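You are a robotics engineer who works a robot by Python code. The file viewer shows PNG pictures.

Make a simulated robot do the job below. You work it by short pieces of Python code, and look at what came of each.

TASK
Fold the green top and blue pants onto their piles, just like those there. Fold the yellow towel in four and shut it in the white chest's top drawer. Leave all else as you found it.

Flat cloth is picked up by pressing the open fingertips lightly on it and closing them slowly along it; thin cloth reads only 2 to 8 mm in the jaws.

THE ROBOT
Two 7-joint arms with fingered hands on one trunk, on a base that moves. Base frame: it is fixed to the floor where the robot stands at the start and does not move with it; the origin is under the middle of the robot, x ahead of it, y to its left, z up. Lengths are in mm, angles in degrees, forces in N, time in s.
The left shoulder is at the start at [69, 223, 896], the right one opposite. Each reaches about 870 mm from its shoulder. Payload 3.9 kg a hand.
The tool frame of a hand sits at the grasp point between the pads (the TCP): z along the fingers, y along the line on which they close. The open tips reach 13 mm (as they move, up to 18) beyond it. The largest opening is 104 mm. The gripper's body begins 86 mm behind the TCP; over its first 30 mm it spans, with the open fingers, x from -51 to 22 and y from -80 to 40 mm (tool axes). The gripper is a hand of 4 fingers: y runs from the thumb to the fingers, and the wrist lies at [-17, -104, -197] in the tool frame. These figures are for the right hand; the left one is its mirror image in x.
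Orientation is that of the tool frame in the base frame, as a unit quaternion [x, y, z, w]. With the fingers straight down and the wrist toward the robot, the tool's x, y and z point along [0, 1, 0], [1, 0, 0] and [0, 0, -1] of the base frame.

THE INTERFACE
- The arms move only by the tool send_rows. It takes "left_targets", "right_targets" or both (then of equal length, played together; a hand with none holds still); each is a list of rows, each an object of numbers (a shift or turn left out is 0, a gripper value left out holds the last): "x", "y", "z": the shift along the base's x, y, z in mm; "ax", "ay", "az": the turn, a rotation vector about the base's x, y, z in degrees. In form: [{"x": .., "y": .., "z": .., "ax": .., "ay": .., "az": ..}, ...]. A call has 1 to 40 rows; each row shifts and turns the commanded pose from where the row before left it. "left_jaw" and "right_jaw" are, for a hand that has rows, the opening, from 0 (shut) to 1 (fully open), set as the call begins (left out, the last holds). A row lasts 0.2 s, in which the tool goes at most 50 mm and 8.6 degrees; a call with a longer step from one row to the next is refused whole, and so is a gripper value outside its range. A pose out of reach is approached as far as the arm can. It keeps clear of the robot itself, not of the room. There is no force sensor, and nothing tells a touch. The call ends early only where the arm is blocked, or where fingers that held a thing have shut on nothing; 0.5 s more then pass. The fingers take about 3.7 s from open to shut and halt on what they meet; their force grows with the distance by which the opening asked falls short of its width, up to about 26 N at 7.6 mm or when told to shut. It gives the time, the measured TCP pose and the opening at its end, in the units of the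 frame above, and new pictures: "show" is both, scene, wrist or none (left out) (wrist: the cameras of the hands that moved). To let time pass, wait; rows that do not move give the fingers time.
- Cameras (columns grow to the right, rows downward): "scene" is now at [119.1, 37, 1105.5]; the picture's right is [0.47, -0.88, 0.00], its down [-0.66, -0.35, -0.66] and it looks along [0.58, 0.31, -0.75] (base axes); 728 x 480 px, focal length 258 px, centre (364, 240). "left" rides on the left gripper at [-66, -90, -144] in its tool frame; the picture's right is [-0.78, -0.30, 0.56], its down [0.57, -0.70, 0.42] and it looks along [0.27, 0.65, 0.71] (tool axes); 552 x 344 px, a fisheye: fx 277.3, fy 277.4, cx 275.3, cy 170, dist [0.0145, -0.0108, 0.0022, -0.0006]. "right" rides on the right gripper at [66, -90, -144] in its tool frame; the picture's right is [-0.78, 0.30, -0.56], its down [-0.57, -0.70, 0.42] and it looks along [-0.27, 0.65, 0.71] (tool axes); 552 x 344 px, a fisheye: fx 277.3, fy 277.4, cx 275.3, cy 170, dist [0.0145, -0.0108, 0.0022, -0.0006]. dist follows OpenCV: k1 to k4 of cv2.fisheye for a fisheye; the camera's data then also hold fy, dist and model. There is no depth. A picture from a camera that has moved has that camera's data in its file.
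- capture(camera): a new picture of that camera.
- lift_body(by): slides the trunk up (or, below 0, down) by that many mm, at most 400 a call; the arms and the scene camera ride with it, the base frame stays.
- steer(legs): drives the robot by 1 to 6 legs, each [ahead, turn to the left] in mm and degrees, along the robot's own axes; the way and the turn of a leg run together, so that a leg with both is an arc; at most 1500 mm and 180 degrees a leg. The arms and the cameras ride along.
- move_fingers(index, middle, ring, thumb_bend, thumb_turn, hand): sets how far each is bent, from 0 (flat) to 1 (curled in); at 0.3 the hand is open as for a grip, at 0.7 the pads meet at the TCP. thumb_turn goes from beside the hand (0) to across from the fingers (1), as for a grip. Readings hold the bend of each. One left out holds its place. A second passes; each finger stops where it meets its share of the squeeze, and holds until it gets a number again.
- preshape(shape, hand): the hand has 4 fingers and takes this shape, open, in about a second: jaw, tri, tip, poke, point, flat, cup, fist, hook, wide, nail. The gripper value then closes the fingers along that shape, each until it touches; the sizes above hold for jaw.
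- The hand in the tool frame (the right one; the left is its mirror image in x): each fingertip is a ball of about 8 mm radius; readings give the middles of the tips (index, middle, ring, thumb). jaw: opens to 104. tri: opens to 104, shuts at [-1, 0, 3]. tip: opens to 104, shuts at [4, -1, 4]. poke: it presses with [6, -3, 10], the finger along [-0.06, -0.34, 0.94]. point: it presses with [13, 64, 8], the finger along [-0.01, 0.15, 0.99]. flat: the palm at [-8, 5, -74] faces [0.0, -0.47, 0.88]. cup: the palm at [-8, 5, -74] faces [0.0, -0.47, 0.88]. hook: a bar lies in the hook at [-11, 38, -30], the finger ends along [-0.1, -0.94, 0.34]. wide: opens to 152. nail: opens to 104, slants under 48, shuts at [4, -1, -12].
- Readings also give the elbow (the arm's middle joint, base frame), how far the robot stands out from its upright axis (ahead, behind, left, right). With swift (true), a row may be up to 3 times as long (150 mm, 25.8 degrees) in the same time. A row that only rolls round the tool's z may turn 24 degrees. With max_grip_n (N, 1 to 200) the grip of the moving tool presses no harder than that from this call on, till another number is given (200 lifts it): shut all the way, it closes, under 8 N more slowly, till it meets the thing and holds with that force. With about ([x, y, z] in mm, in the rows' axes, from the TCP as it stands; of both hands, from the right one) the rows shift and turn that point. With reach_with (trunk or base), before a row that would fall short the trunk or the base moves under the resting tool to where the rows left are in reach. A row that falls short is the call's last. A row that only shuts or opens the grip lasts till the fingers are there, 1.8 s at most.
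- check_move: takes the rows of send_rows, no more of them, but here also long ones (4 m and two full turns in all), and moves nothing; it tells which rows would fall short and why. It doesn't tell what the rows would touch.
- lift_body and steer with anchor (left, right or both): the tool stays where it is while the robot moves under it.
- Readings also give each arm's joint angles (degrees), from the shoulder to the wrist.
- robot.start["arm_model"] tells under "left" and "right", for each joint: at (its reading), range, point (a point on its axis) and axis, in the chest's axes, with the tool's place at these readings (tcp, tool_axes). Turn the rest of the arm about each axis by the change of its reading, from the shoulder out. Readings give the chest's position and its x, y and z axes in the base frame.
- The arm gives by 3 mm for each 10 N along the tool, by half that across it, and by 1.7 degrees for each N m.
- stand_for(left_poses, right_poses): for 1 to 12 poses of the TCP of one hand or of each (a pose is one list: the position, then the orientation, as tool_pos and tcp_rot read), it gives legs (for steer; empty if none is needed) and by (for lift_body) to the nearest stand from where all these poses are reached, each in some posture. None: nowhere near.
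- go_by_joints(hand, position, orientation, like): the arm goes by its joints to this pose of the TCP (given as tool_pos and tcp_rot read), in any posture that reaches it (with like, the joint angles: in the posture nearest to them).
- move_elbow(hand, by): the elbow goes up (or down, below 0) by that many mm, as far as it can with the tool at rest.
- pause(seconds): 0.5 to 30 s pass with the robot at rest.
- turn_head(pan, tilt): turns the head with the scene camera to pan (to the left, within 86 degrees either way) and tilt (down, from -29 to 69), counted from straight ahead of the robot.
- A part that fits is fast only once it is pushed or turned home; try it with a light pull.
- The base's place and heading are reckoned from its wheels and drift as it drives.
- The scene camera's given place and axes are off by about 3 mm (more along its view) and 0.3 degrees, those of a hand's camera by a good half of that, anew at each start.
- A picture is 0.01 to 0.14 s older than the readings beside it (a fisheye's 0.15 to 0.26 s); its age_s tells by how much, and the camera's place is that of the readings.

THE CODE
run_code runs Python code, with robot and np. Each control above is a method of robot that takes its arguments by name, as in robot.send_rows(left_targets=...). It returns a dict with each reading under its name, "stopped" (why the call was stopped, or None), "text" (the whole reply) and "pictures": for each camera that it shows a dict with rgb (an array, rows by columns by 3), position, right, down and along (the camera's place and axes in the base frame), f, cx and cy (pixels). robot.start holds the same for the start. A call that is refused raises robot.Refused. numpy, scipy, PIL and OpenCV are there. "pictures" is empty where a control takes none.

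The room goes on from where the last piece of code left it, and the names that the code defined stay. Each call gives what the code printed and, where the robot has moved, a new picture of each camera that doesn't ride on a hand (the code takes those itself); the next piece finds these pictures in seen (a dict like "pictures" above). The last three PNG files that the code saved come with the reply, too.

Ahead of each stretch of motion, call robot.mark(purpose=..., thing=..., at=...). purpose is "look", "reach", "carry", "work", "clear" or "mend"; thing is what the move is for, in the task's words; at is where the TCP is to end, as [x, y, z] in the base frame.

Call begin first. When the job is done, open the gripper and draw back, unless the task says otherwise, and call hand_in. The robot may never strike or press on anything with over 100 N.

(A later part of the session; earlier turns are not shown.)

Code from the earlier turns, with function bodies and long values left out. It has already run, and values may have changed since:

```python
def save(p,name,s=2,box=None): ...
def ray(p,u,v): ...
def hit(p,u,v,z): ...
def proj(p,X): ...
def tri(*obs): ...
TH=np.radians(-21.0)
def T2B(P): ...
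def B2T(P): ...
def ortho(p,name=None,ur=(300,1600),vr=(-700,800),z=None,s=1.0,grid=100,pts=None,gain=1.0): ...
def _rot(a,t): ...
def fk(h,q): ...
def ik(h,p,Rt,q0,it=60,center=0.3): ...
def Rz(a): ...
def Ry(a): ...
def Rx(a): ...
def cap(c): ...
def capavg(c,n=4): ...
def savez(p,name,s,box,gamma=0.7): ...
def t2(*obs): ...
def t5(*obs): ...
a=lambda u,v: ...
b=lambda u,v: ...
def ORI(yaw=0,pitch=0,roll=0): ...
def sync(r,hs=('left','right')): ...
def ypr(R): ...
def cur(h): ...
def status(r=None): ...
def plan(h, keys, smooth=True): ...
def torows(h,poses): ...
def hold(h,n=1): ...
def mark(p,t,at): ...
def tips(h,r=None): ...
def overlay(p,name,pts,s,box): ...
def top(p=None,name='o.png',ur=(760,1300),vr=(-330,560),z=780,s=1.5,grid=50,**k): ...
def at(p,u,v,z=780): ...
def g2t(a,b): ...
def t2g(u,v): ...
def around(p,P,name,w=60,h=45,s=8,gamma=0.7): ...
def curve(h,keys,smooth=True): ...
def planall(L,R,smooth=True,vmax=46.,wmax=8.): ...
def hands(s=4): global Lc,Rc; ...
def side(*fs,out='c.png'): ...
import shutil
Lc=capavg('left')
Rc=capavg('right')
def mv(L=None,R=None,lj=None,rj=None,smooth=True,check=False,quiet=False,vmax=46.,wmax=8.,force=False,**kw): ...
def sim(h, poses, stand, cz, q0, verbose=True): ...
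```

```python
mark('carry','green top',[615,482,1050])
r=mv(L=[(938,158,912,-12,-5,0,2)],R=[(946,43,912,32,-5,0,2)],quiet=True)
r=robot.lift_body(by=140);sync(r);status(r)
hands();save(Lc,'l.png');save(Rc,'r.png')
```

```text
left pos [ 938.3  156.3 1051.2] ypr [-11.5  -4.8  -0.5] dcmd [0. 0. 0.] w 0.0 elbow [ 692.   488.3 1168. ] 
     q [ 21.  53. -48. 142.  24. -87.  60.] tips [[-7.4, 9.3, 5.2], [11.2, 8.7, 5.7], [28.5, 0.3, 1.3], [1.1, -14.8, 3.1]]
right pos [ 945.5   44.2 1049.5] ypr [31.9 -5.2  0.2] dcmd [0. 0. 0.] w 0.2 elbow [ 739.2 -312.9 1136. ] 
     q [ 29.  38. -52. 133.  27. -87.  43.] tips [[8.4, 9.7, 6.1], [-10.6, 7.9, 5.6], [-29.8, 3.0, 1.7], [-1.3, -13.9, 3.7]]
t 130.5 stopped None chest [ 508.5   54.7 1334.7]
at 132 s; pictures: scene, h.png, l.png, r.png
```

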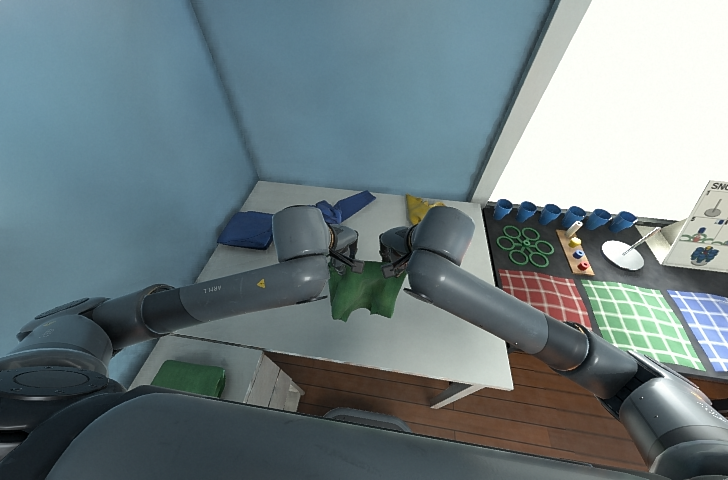

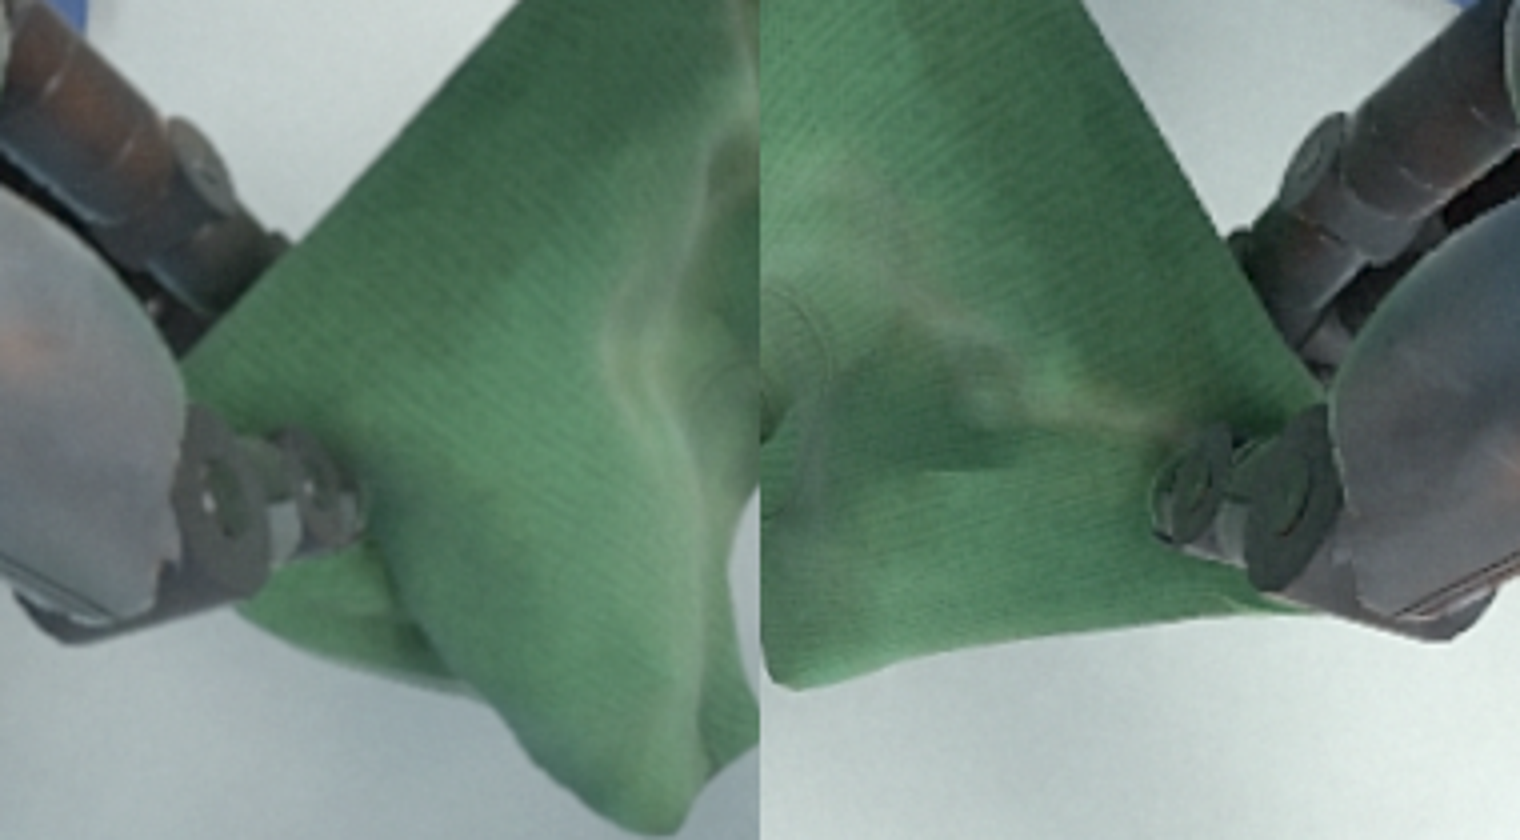

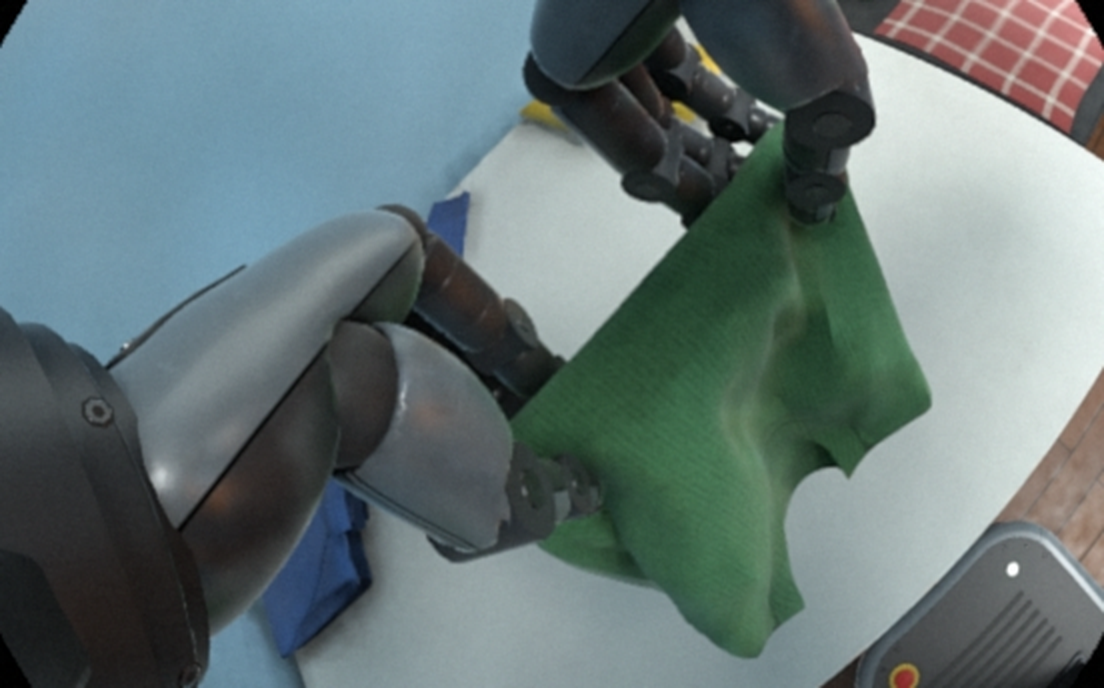

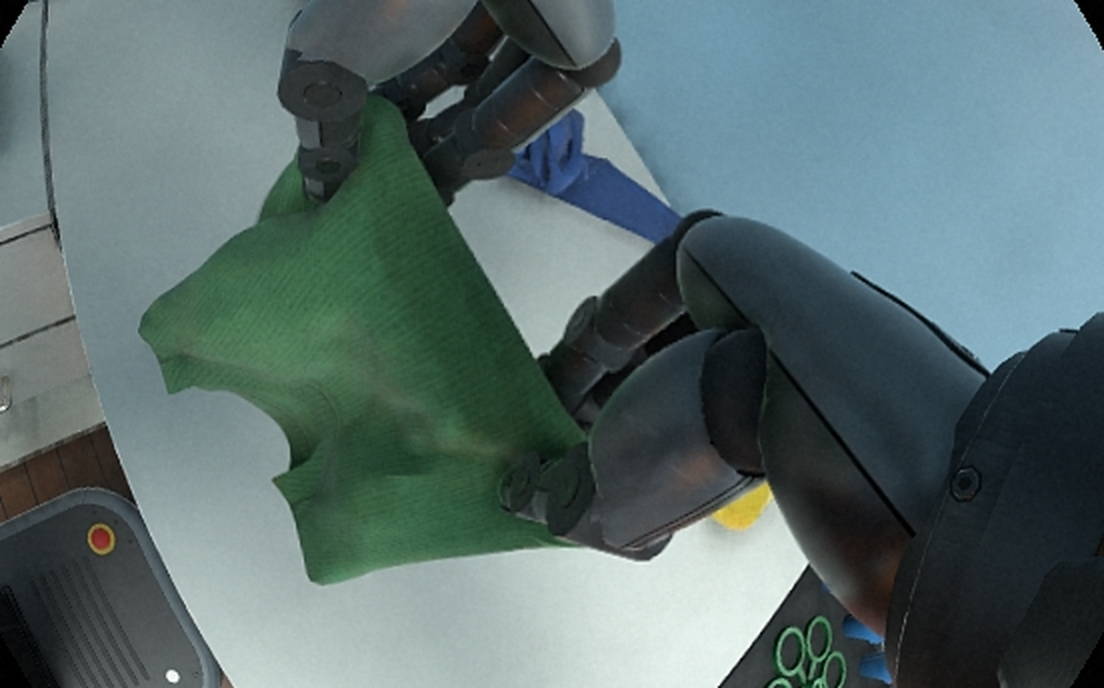

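```python
print('neck L',t2((Lc,803,607),(Rc,170,393)),'neck R',t2((Lc,849,478),(Rc,275,480)),'sh L',t2((Lc,755,657),(Rc,140,330)),'sh R',t2((Lc,930,402),(Rc,318,582)))
r=robot.steer(legs=[[0,70]]);sync(r);status(r);print(r['robot x, y, heading'])
S7=capavg('scene');top(S7,ur=(330,900),vr=(300,750),z=775,s=2);Lc=capavg('left');Rc=capavg('right');save(Lc,'l.png');save(Rc,'r.png')
```

```text
neck L (array([852., 146., 919.]), array([3., 3.])) neck R (array([886.3,  87. , 903.9]), array([3., 3.])) sh L (array([847.4, 175.3, 936.8]), array([2.9, 2.9])) sh R (array([880.2,  31.7, 916.7]), array([3.4, 3.4]))
left pos [ 560.4  493.3 1051.6] ypr [58.3 -4.8 -0.4] dcmd [0. 0. 0.] w 0.0 elbow [ 163.9  376.7 1167.9] 
     q [ 21.  53. -48. 142.  24. -87.  60.] tips [[-6.4, 6.4, 4.4], [10.0, 8.9, 5.9], [28.7, 0.9, -0.4], [6.2, -14.5, 2.1]]
right pos [ 668.1  461.9 1050.2] ypr [102.2  -5.2   0.3] dcmd [0. 0. 0.] w 0.0 elbow [ 932.9  145.2 1136. ] 
     q [ 29.  38. -52. 133.  27. -87.  43.] tips [[8.4, 9.7, 6.1], [-10.6, 7.9, 5.6], [-30.4, 1.6, 1.1], [2.6, -12.6, 3.1]]
t 137.0 stopped None chest [ 508.3   54.9 1334.8]
[492.1, -129.2, 49.3]
at 138 s; pictures: scene, o.png, l.png, r.png
```

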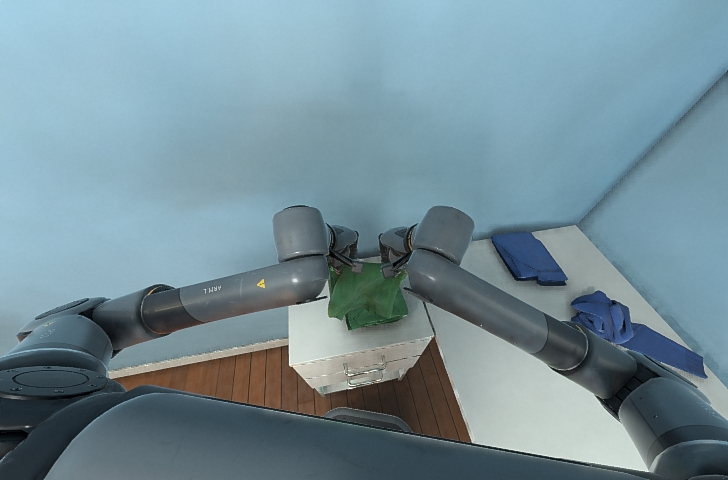

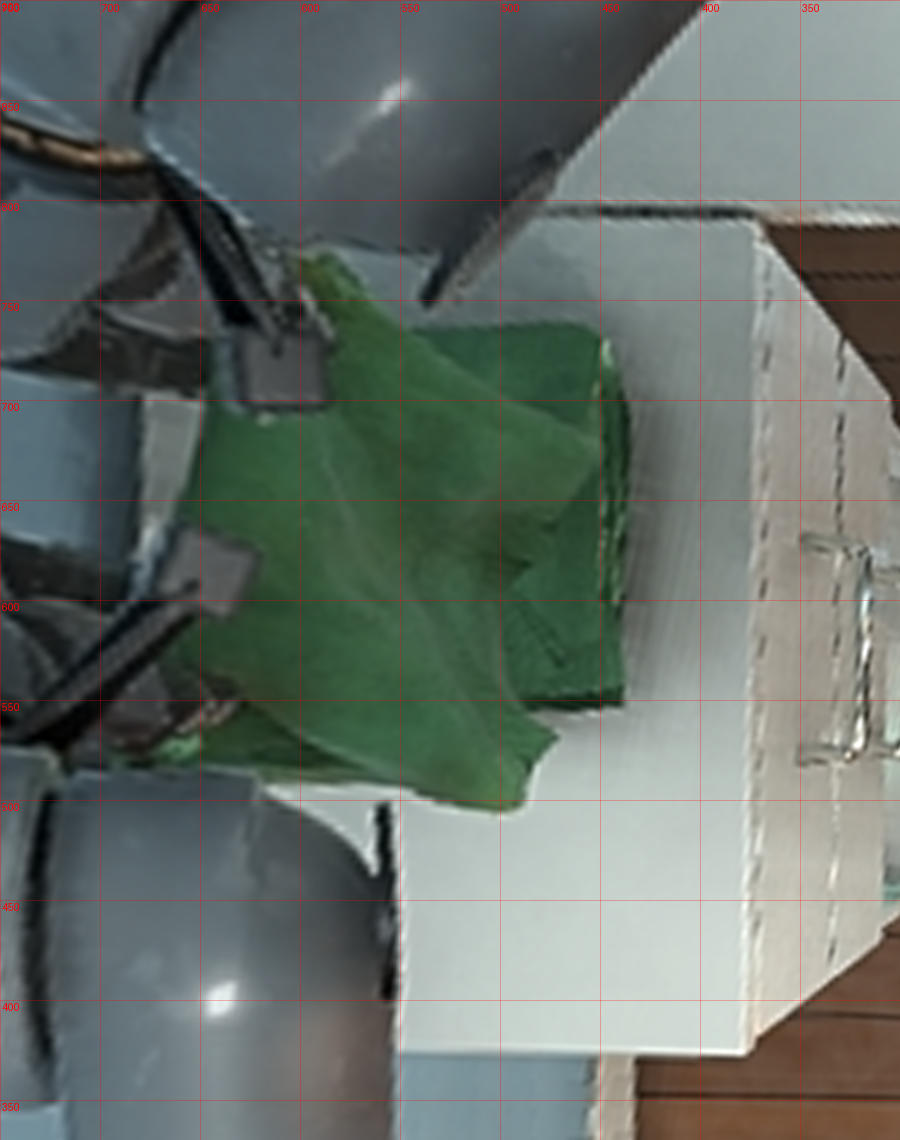

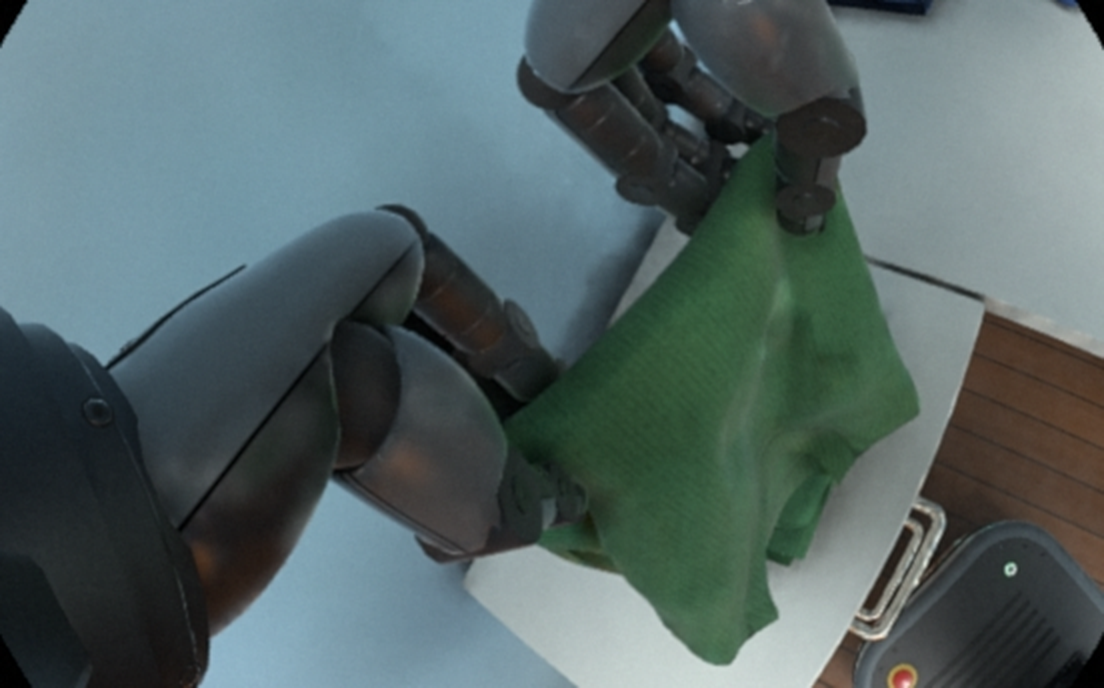

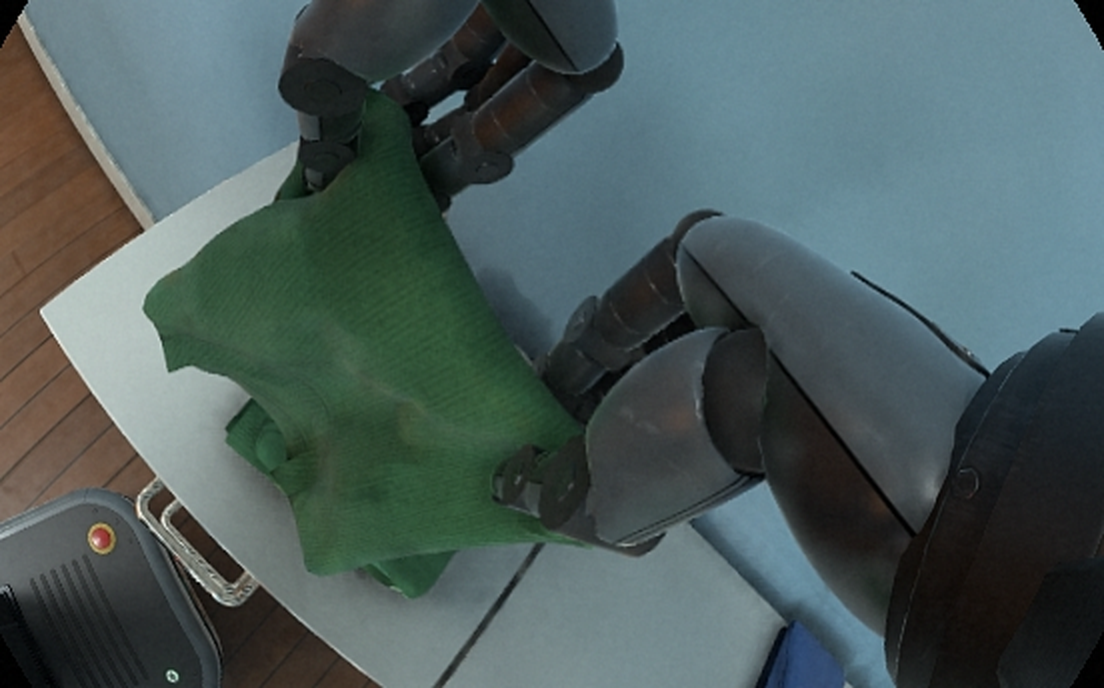

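```python
def pair(c,ang,half,z,yl,yr,pl,pr,n):
    t=np.radians(ang);d=np.array([np.cos(t)*half[0]-np.sin(t)*half[1],np.sin(t)*half[0]+np.cos(t)*half[1]]);c=np.array(c,float)
    return tuple(c+d)+(z,yl+ang,pl,0,n),tuple(c-d)+(z,yr+ang,pr,0,n)
a,b=cur('left'),cur('right');c0=(a[:2]+b[:2])/2;print(c0,np.linalg.norm(a[:2]-b[:2]))
ks=[]
for f in np.linspace(0,1,6)[1:]:
    ks.append(pair(c0+(np.array([578,524])-c0)*f,70.3*(1-f),(-3.6,56),1050-60*f,-11.5+1.5*f,32+8*f,-5+3*f,-5+3*f,3))
mark('carry','green top',ks[-1][0])
kl=[k[0] for k in ks];kr=[k[1] for k in ks]
if mv(L=kl,R=kr,check=True):
    r=mv(L=kl,R=kr)
    S7=capavg('scene');save(S7,'s.png',5,(250,200,490,400));Lc=capavg('left');Rc=capavg('right');save(Lc,'l.png');save(Rc,'r.png')
```

```text
[614.3 477.6] 112.1824406937199
rows 15 | every row is in reach
left pos [574.7 579.5 989.9] ypr [-9.8 -2.1 -0.2] dcmd [ 0.3 -0.5 -0.1] w 0.0 elbow [ 183.1  427.  1214.8] 
     q [ 36.  56. -46. 110.  82. -61. -32.] tips [[-7.5, 8.5, 5.3], [11.4, 7.4, 6.2], [28.7, 0.9, -0.4], [1.9, -14.7, 3.3]]
right pos [582.2 467.9 989.7] ypr [39.9 -1.9  0.2] dcmd [ 0.6 -0.1 -0.3] w 0.0 elbow [ 753.1  168.  1070.1] 
     q [  22.    1.  -65.  103.  -17. -115.   93.] tips [[8.4, 9.7, 6.1], [-11.7, 8.1, 6.2], [-30.4, 1.6, 1.1], [-0.7, -12.3, 3.1]]
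t 142.0 stopped None chest [ 508.4   54.8 1335.2]
at 143 s; pictures: scene, s.png, l.png, r.png
```

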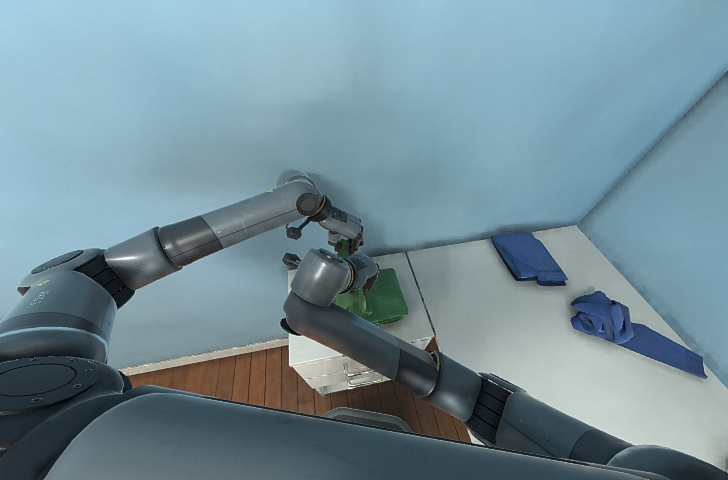

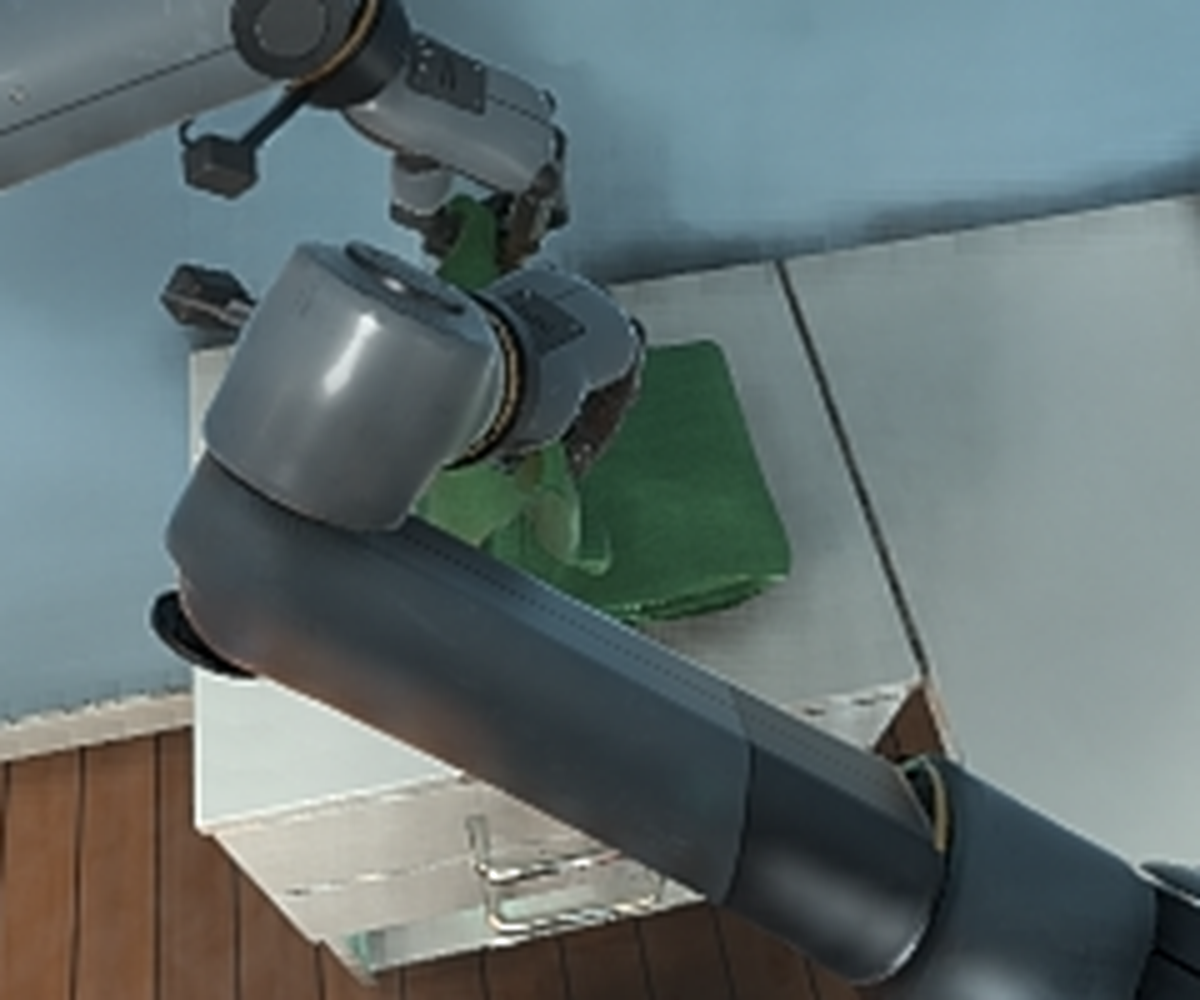

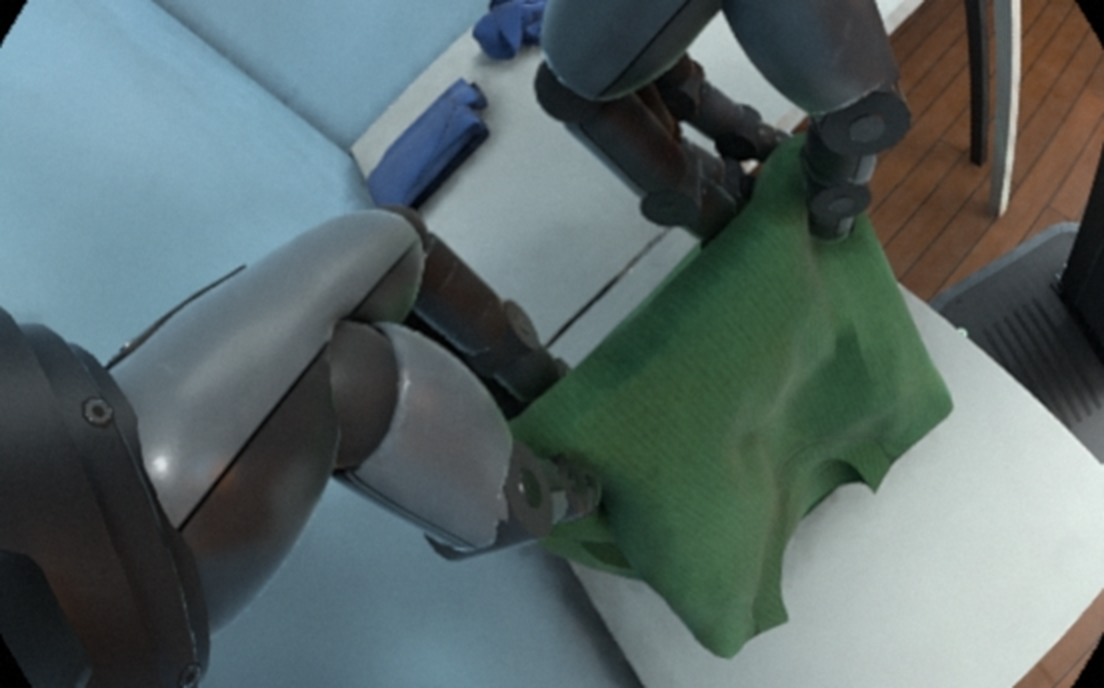

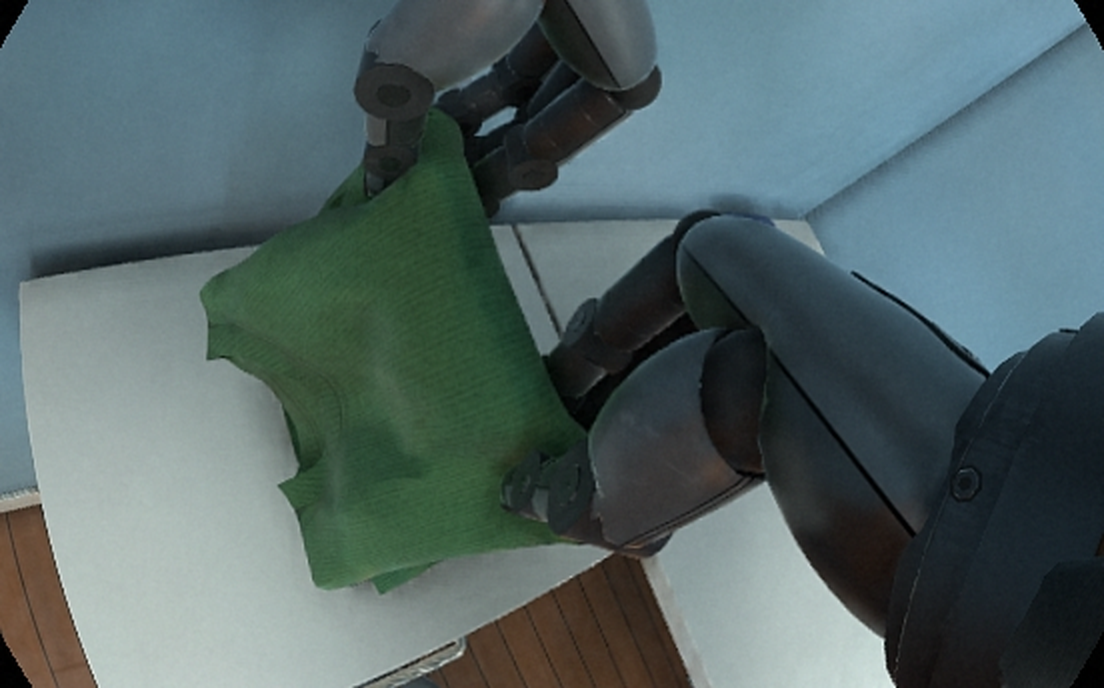

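```python
def hitv(p,u,v,vv):
    d=B2T(ray(p,u,v));o=B2T(p['position']);return o+d*(vv-o[1])/d[1]
savez(S7,'s.png',14,(325,265,415,330),0.65)
for px in ((570,560),(600,570),(608,545),(550,450)):
    u,v=250+px[0]/5-.4,200+px[1]/5-.4
    print(px,hitv(S7,u,v,440),at(S7,u,v,855))
print('pile far-left',at(S7,250+715/5-.4,200+341/5-.4,808),'far-right',at(S7,250+790/5-.4,200+572/5-.4,808))
print('pile near-right top (right cam)',at(Rc,191,296,797))
print('neck L',t2((Lc,787,622),(Rc,207,359)),'neck R',t2((Lc,875,491),(Rc,279,484)))
```

```text
(570, 560) [594.3 440.  885.3] [596.8 452.2 855. ]
(600, 570) [611.  440.  863.3] [611.9 443.2 855. ]
(608, 545) [614.7 440.  895.1] [619.4 456.4 855. ]
(550, 450) [ 585.3  440.  1014.7] [599.1 520.3 855. ]
pile far-left [725.8 599.8 808. ] far-right [725.9 437.5 808. ]
pile near-right top (right cam) [566.4 428.2 797. ]
neck L (array([499.9, 578.7, 844.8]), array([2.7, 2.7])) neck R (array([519.9, 503.8, 847.1]), array([1.7, 1.7]))
at 143 s; pictures: s.png
```

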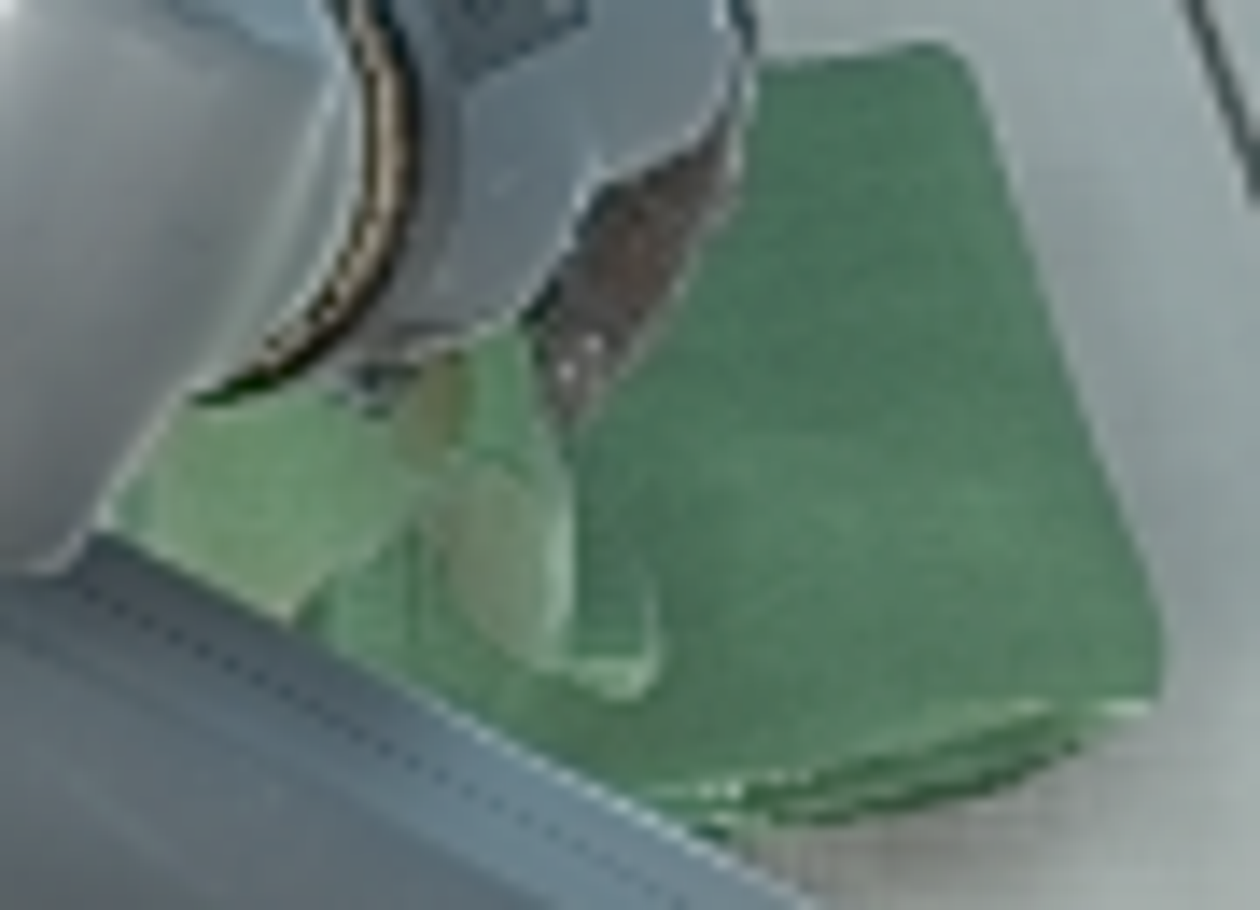

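```python
ks=[pair((528,518),0,(-3.6,56),950,-10,42,0,0,4),pair((530,517),0,(-3.6,56),926,-10,42,-1,-1,2),pair((595,517),0,(-3.6,56),918,-10,40,-8,-8,4),pair((650,517),0,(-3.6,56),884,-9,38,-14,-14,4),pair((682,517),0,(-3.6,56),856,-8,36,-18,-18,3)]
mark('carry','green top',ks[-1][0])
kl=[k[0] for k in ks];kr=[k[1] for k in ks]
if mv(L=kl,R=kr,check=True):
    r=mv(L=kl,R=kr)
    S7=capavg('scene');savez(S7,'s.png',8,(300,230,440,350),0.7);Lc=capavg('left');Rc=capavg('right');save(Lc,'l.png');save(Rc,'r.png')
```

```text
rows 17 | every row is in reach
left pos [677.9 572.4 856.4] ypr [ -7.9 -18.1  -0. ] dcmd [-0.5 -0.6  0.4] w 0.0 elbow [ 339.1  439.6 1164.1] 
     q [ 47.  25. -65.  77.  61. -62. -23.] tips [[-6.7, 6.7, 5.4], [11.2, 7.7, 4.8], [28.7, 0.9, -0.4], [1.5, -15.0, 2.9]]
right pos [685.5 461.1 856.6] ypr [ 36.1 -18.    0.2] dcmd [-0.1  0.1  0.6] w 0.0 elbow [ 829.7  118.3 1067.1] 
     q [ 15.  17. -55.  99.   3. -94.  93.] tips [[7.7, 7.7, 5.1], [-11.7, 8.1, 6.2], [-30.4, 1.6, 1.1], [-0.9, -13.9, 3.1]]
t 147.3 stopped None chest [ 508.    54.6 1335.1]
at 151 s; pictures: scene, s.png, l.png, r.png
```

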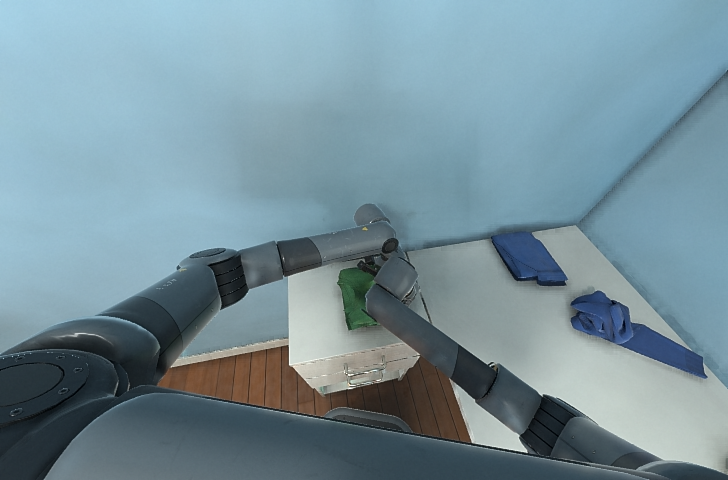

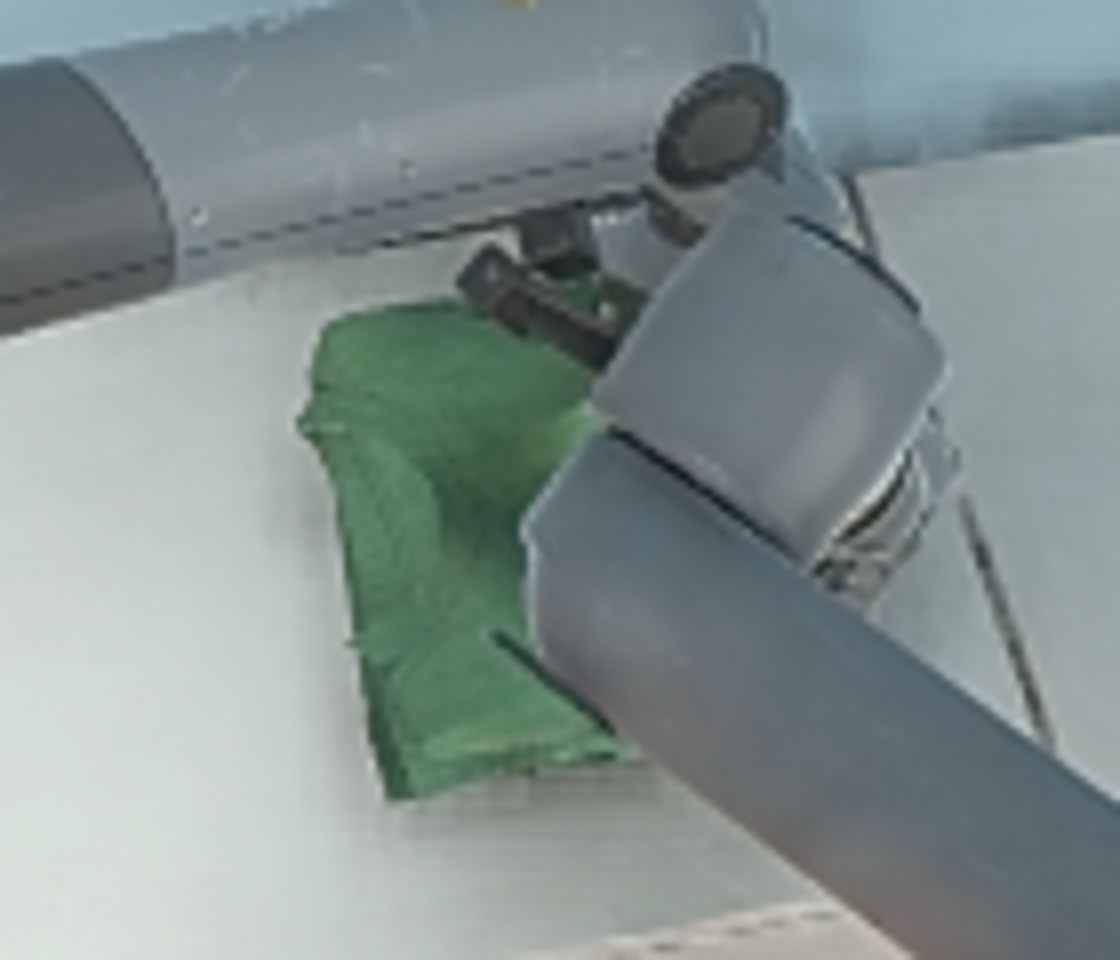

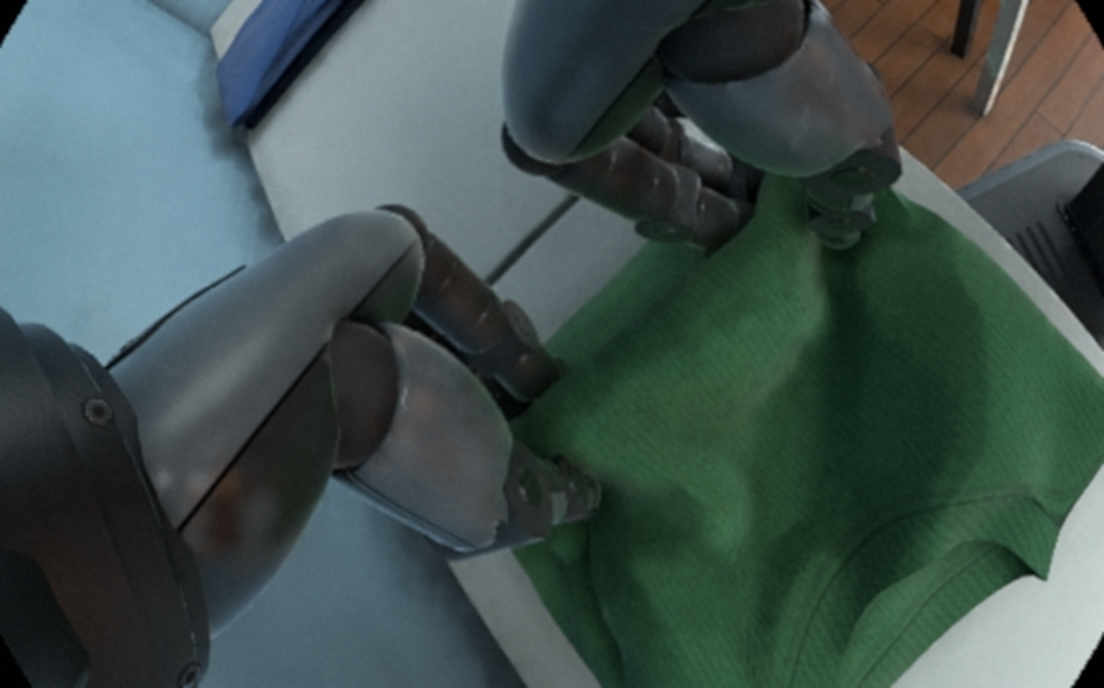

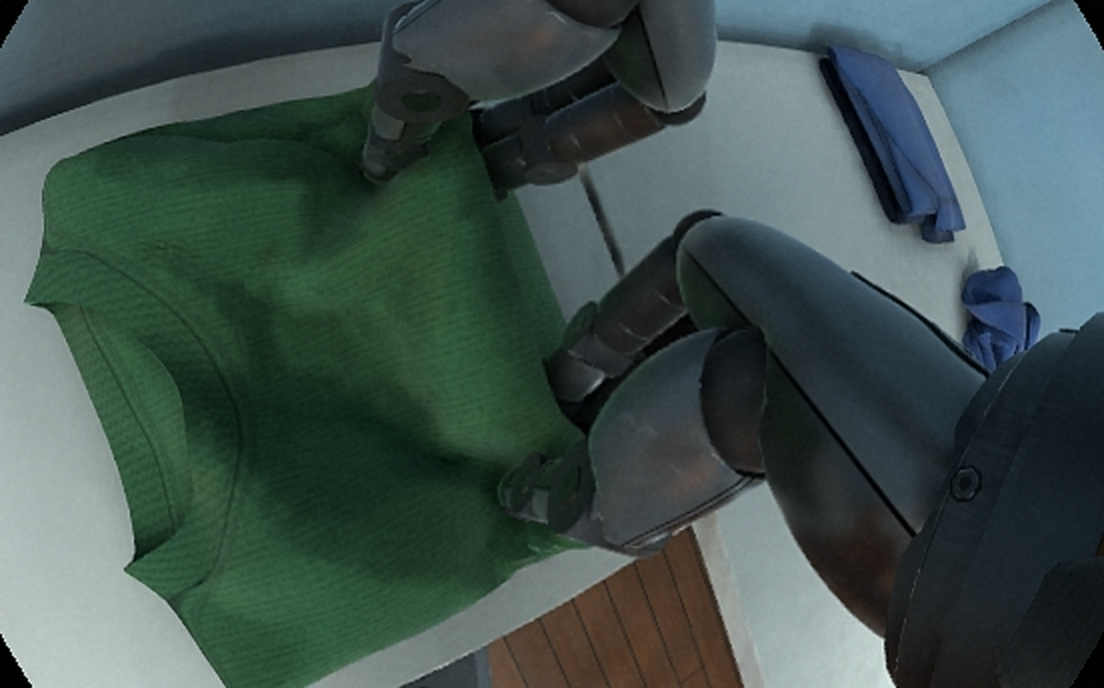

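```python
sc=lambda u,v:(S7,2*(300+u/8),2*(230+v/8))
print('neck L',t2(sc(298,427),(Rc,25,301)),'neck R',t2(sc(348,642),(Rc,125,570),(Lc,1046,579)))
print('sh L',t2(sc(328,322),(Rc,55,163)))
print('pile corner',at(S7,300+390/8-.4,230+798/8-.4,797),at(S7,300+390/8-.4,230+798/8-.4,775))
top(S7,ur=(500,800),vr=(380,680),z=815,s=3,gain=1.3)
```

```text
neck L (array([536.9, 563. , 843.6]), array([1.8, 1.8])) neck R (array([541.3, 475.9, 839.7]), array([1.8, 2.4, 4.2]))
sh L (array([555.7, 603.2, 850.5]), array([2.6, 2.6]))
pile corner [548.  432.3 797. ] [548.2 439.9 775. ]
at 151 s; pictures: o.png
```

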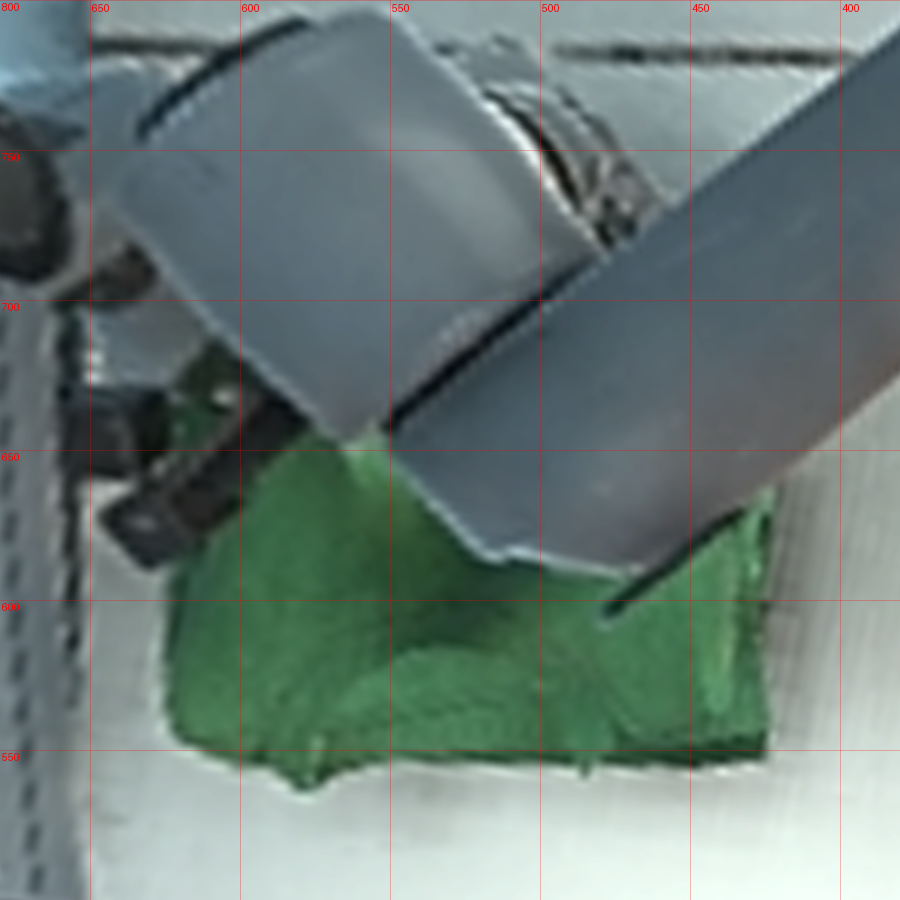

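```python
ks=[pair((700,517),0,(-3.6,56),842,-8,36,-22,-22,3)]
mark('carry','green top',ks[-1][0])
r=mv(L=[k[0] for k in ks],R=[k[1] for k in ks])
S7=capavg('scene');savez(S7,'s.png',8,(300,230,440,350),0.7);Lc=capavg('left');Rc=capavg('right');save(Lc,'l.png');save(Rc,'r.png')
```

```text
left pos [694.  572.1 847.1] ypr [ -7.9 -22.2   0. ] dcmd [-2.4 -0.9  5.1] w 0.0 elbow [ 377.3  437.2 1167. ] 
     q [ 50.  18. -67.  68.  61. -63. -23.] tips [[-6.7, 6.7, 5.4], [11.2, 8.3, 6.1], [28.7, 0.9, -0.4], [1.5, -15.0, 2.9]]
right pos [699.8 461.5 848.3] ypr [ 36.5 -22.    0.5] dcmd [-3.8  0.5  6.3] w 0.0 elbow [ 835.4  117.1 1069. ] 
     q [ 15.  18. -52.  98.   8. -91.  89.] tips [[7.7, 7.7, 5.1], [-11.7, 8.1, 6.2], [-30.4, 1.6, 1.1], [-1.0, -14.8, 3.9]]
t 152.2 stopped None chest [ 505.5   51.7 1335.6]
at 156 s; pictures: scene, s.png, l.png, r.png
```

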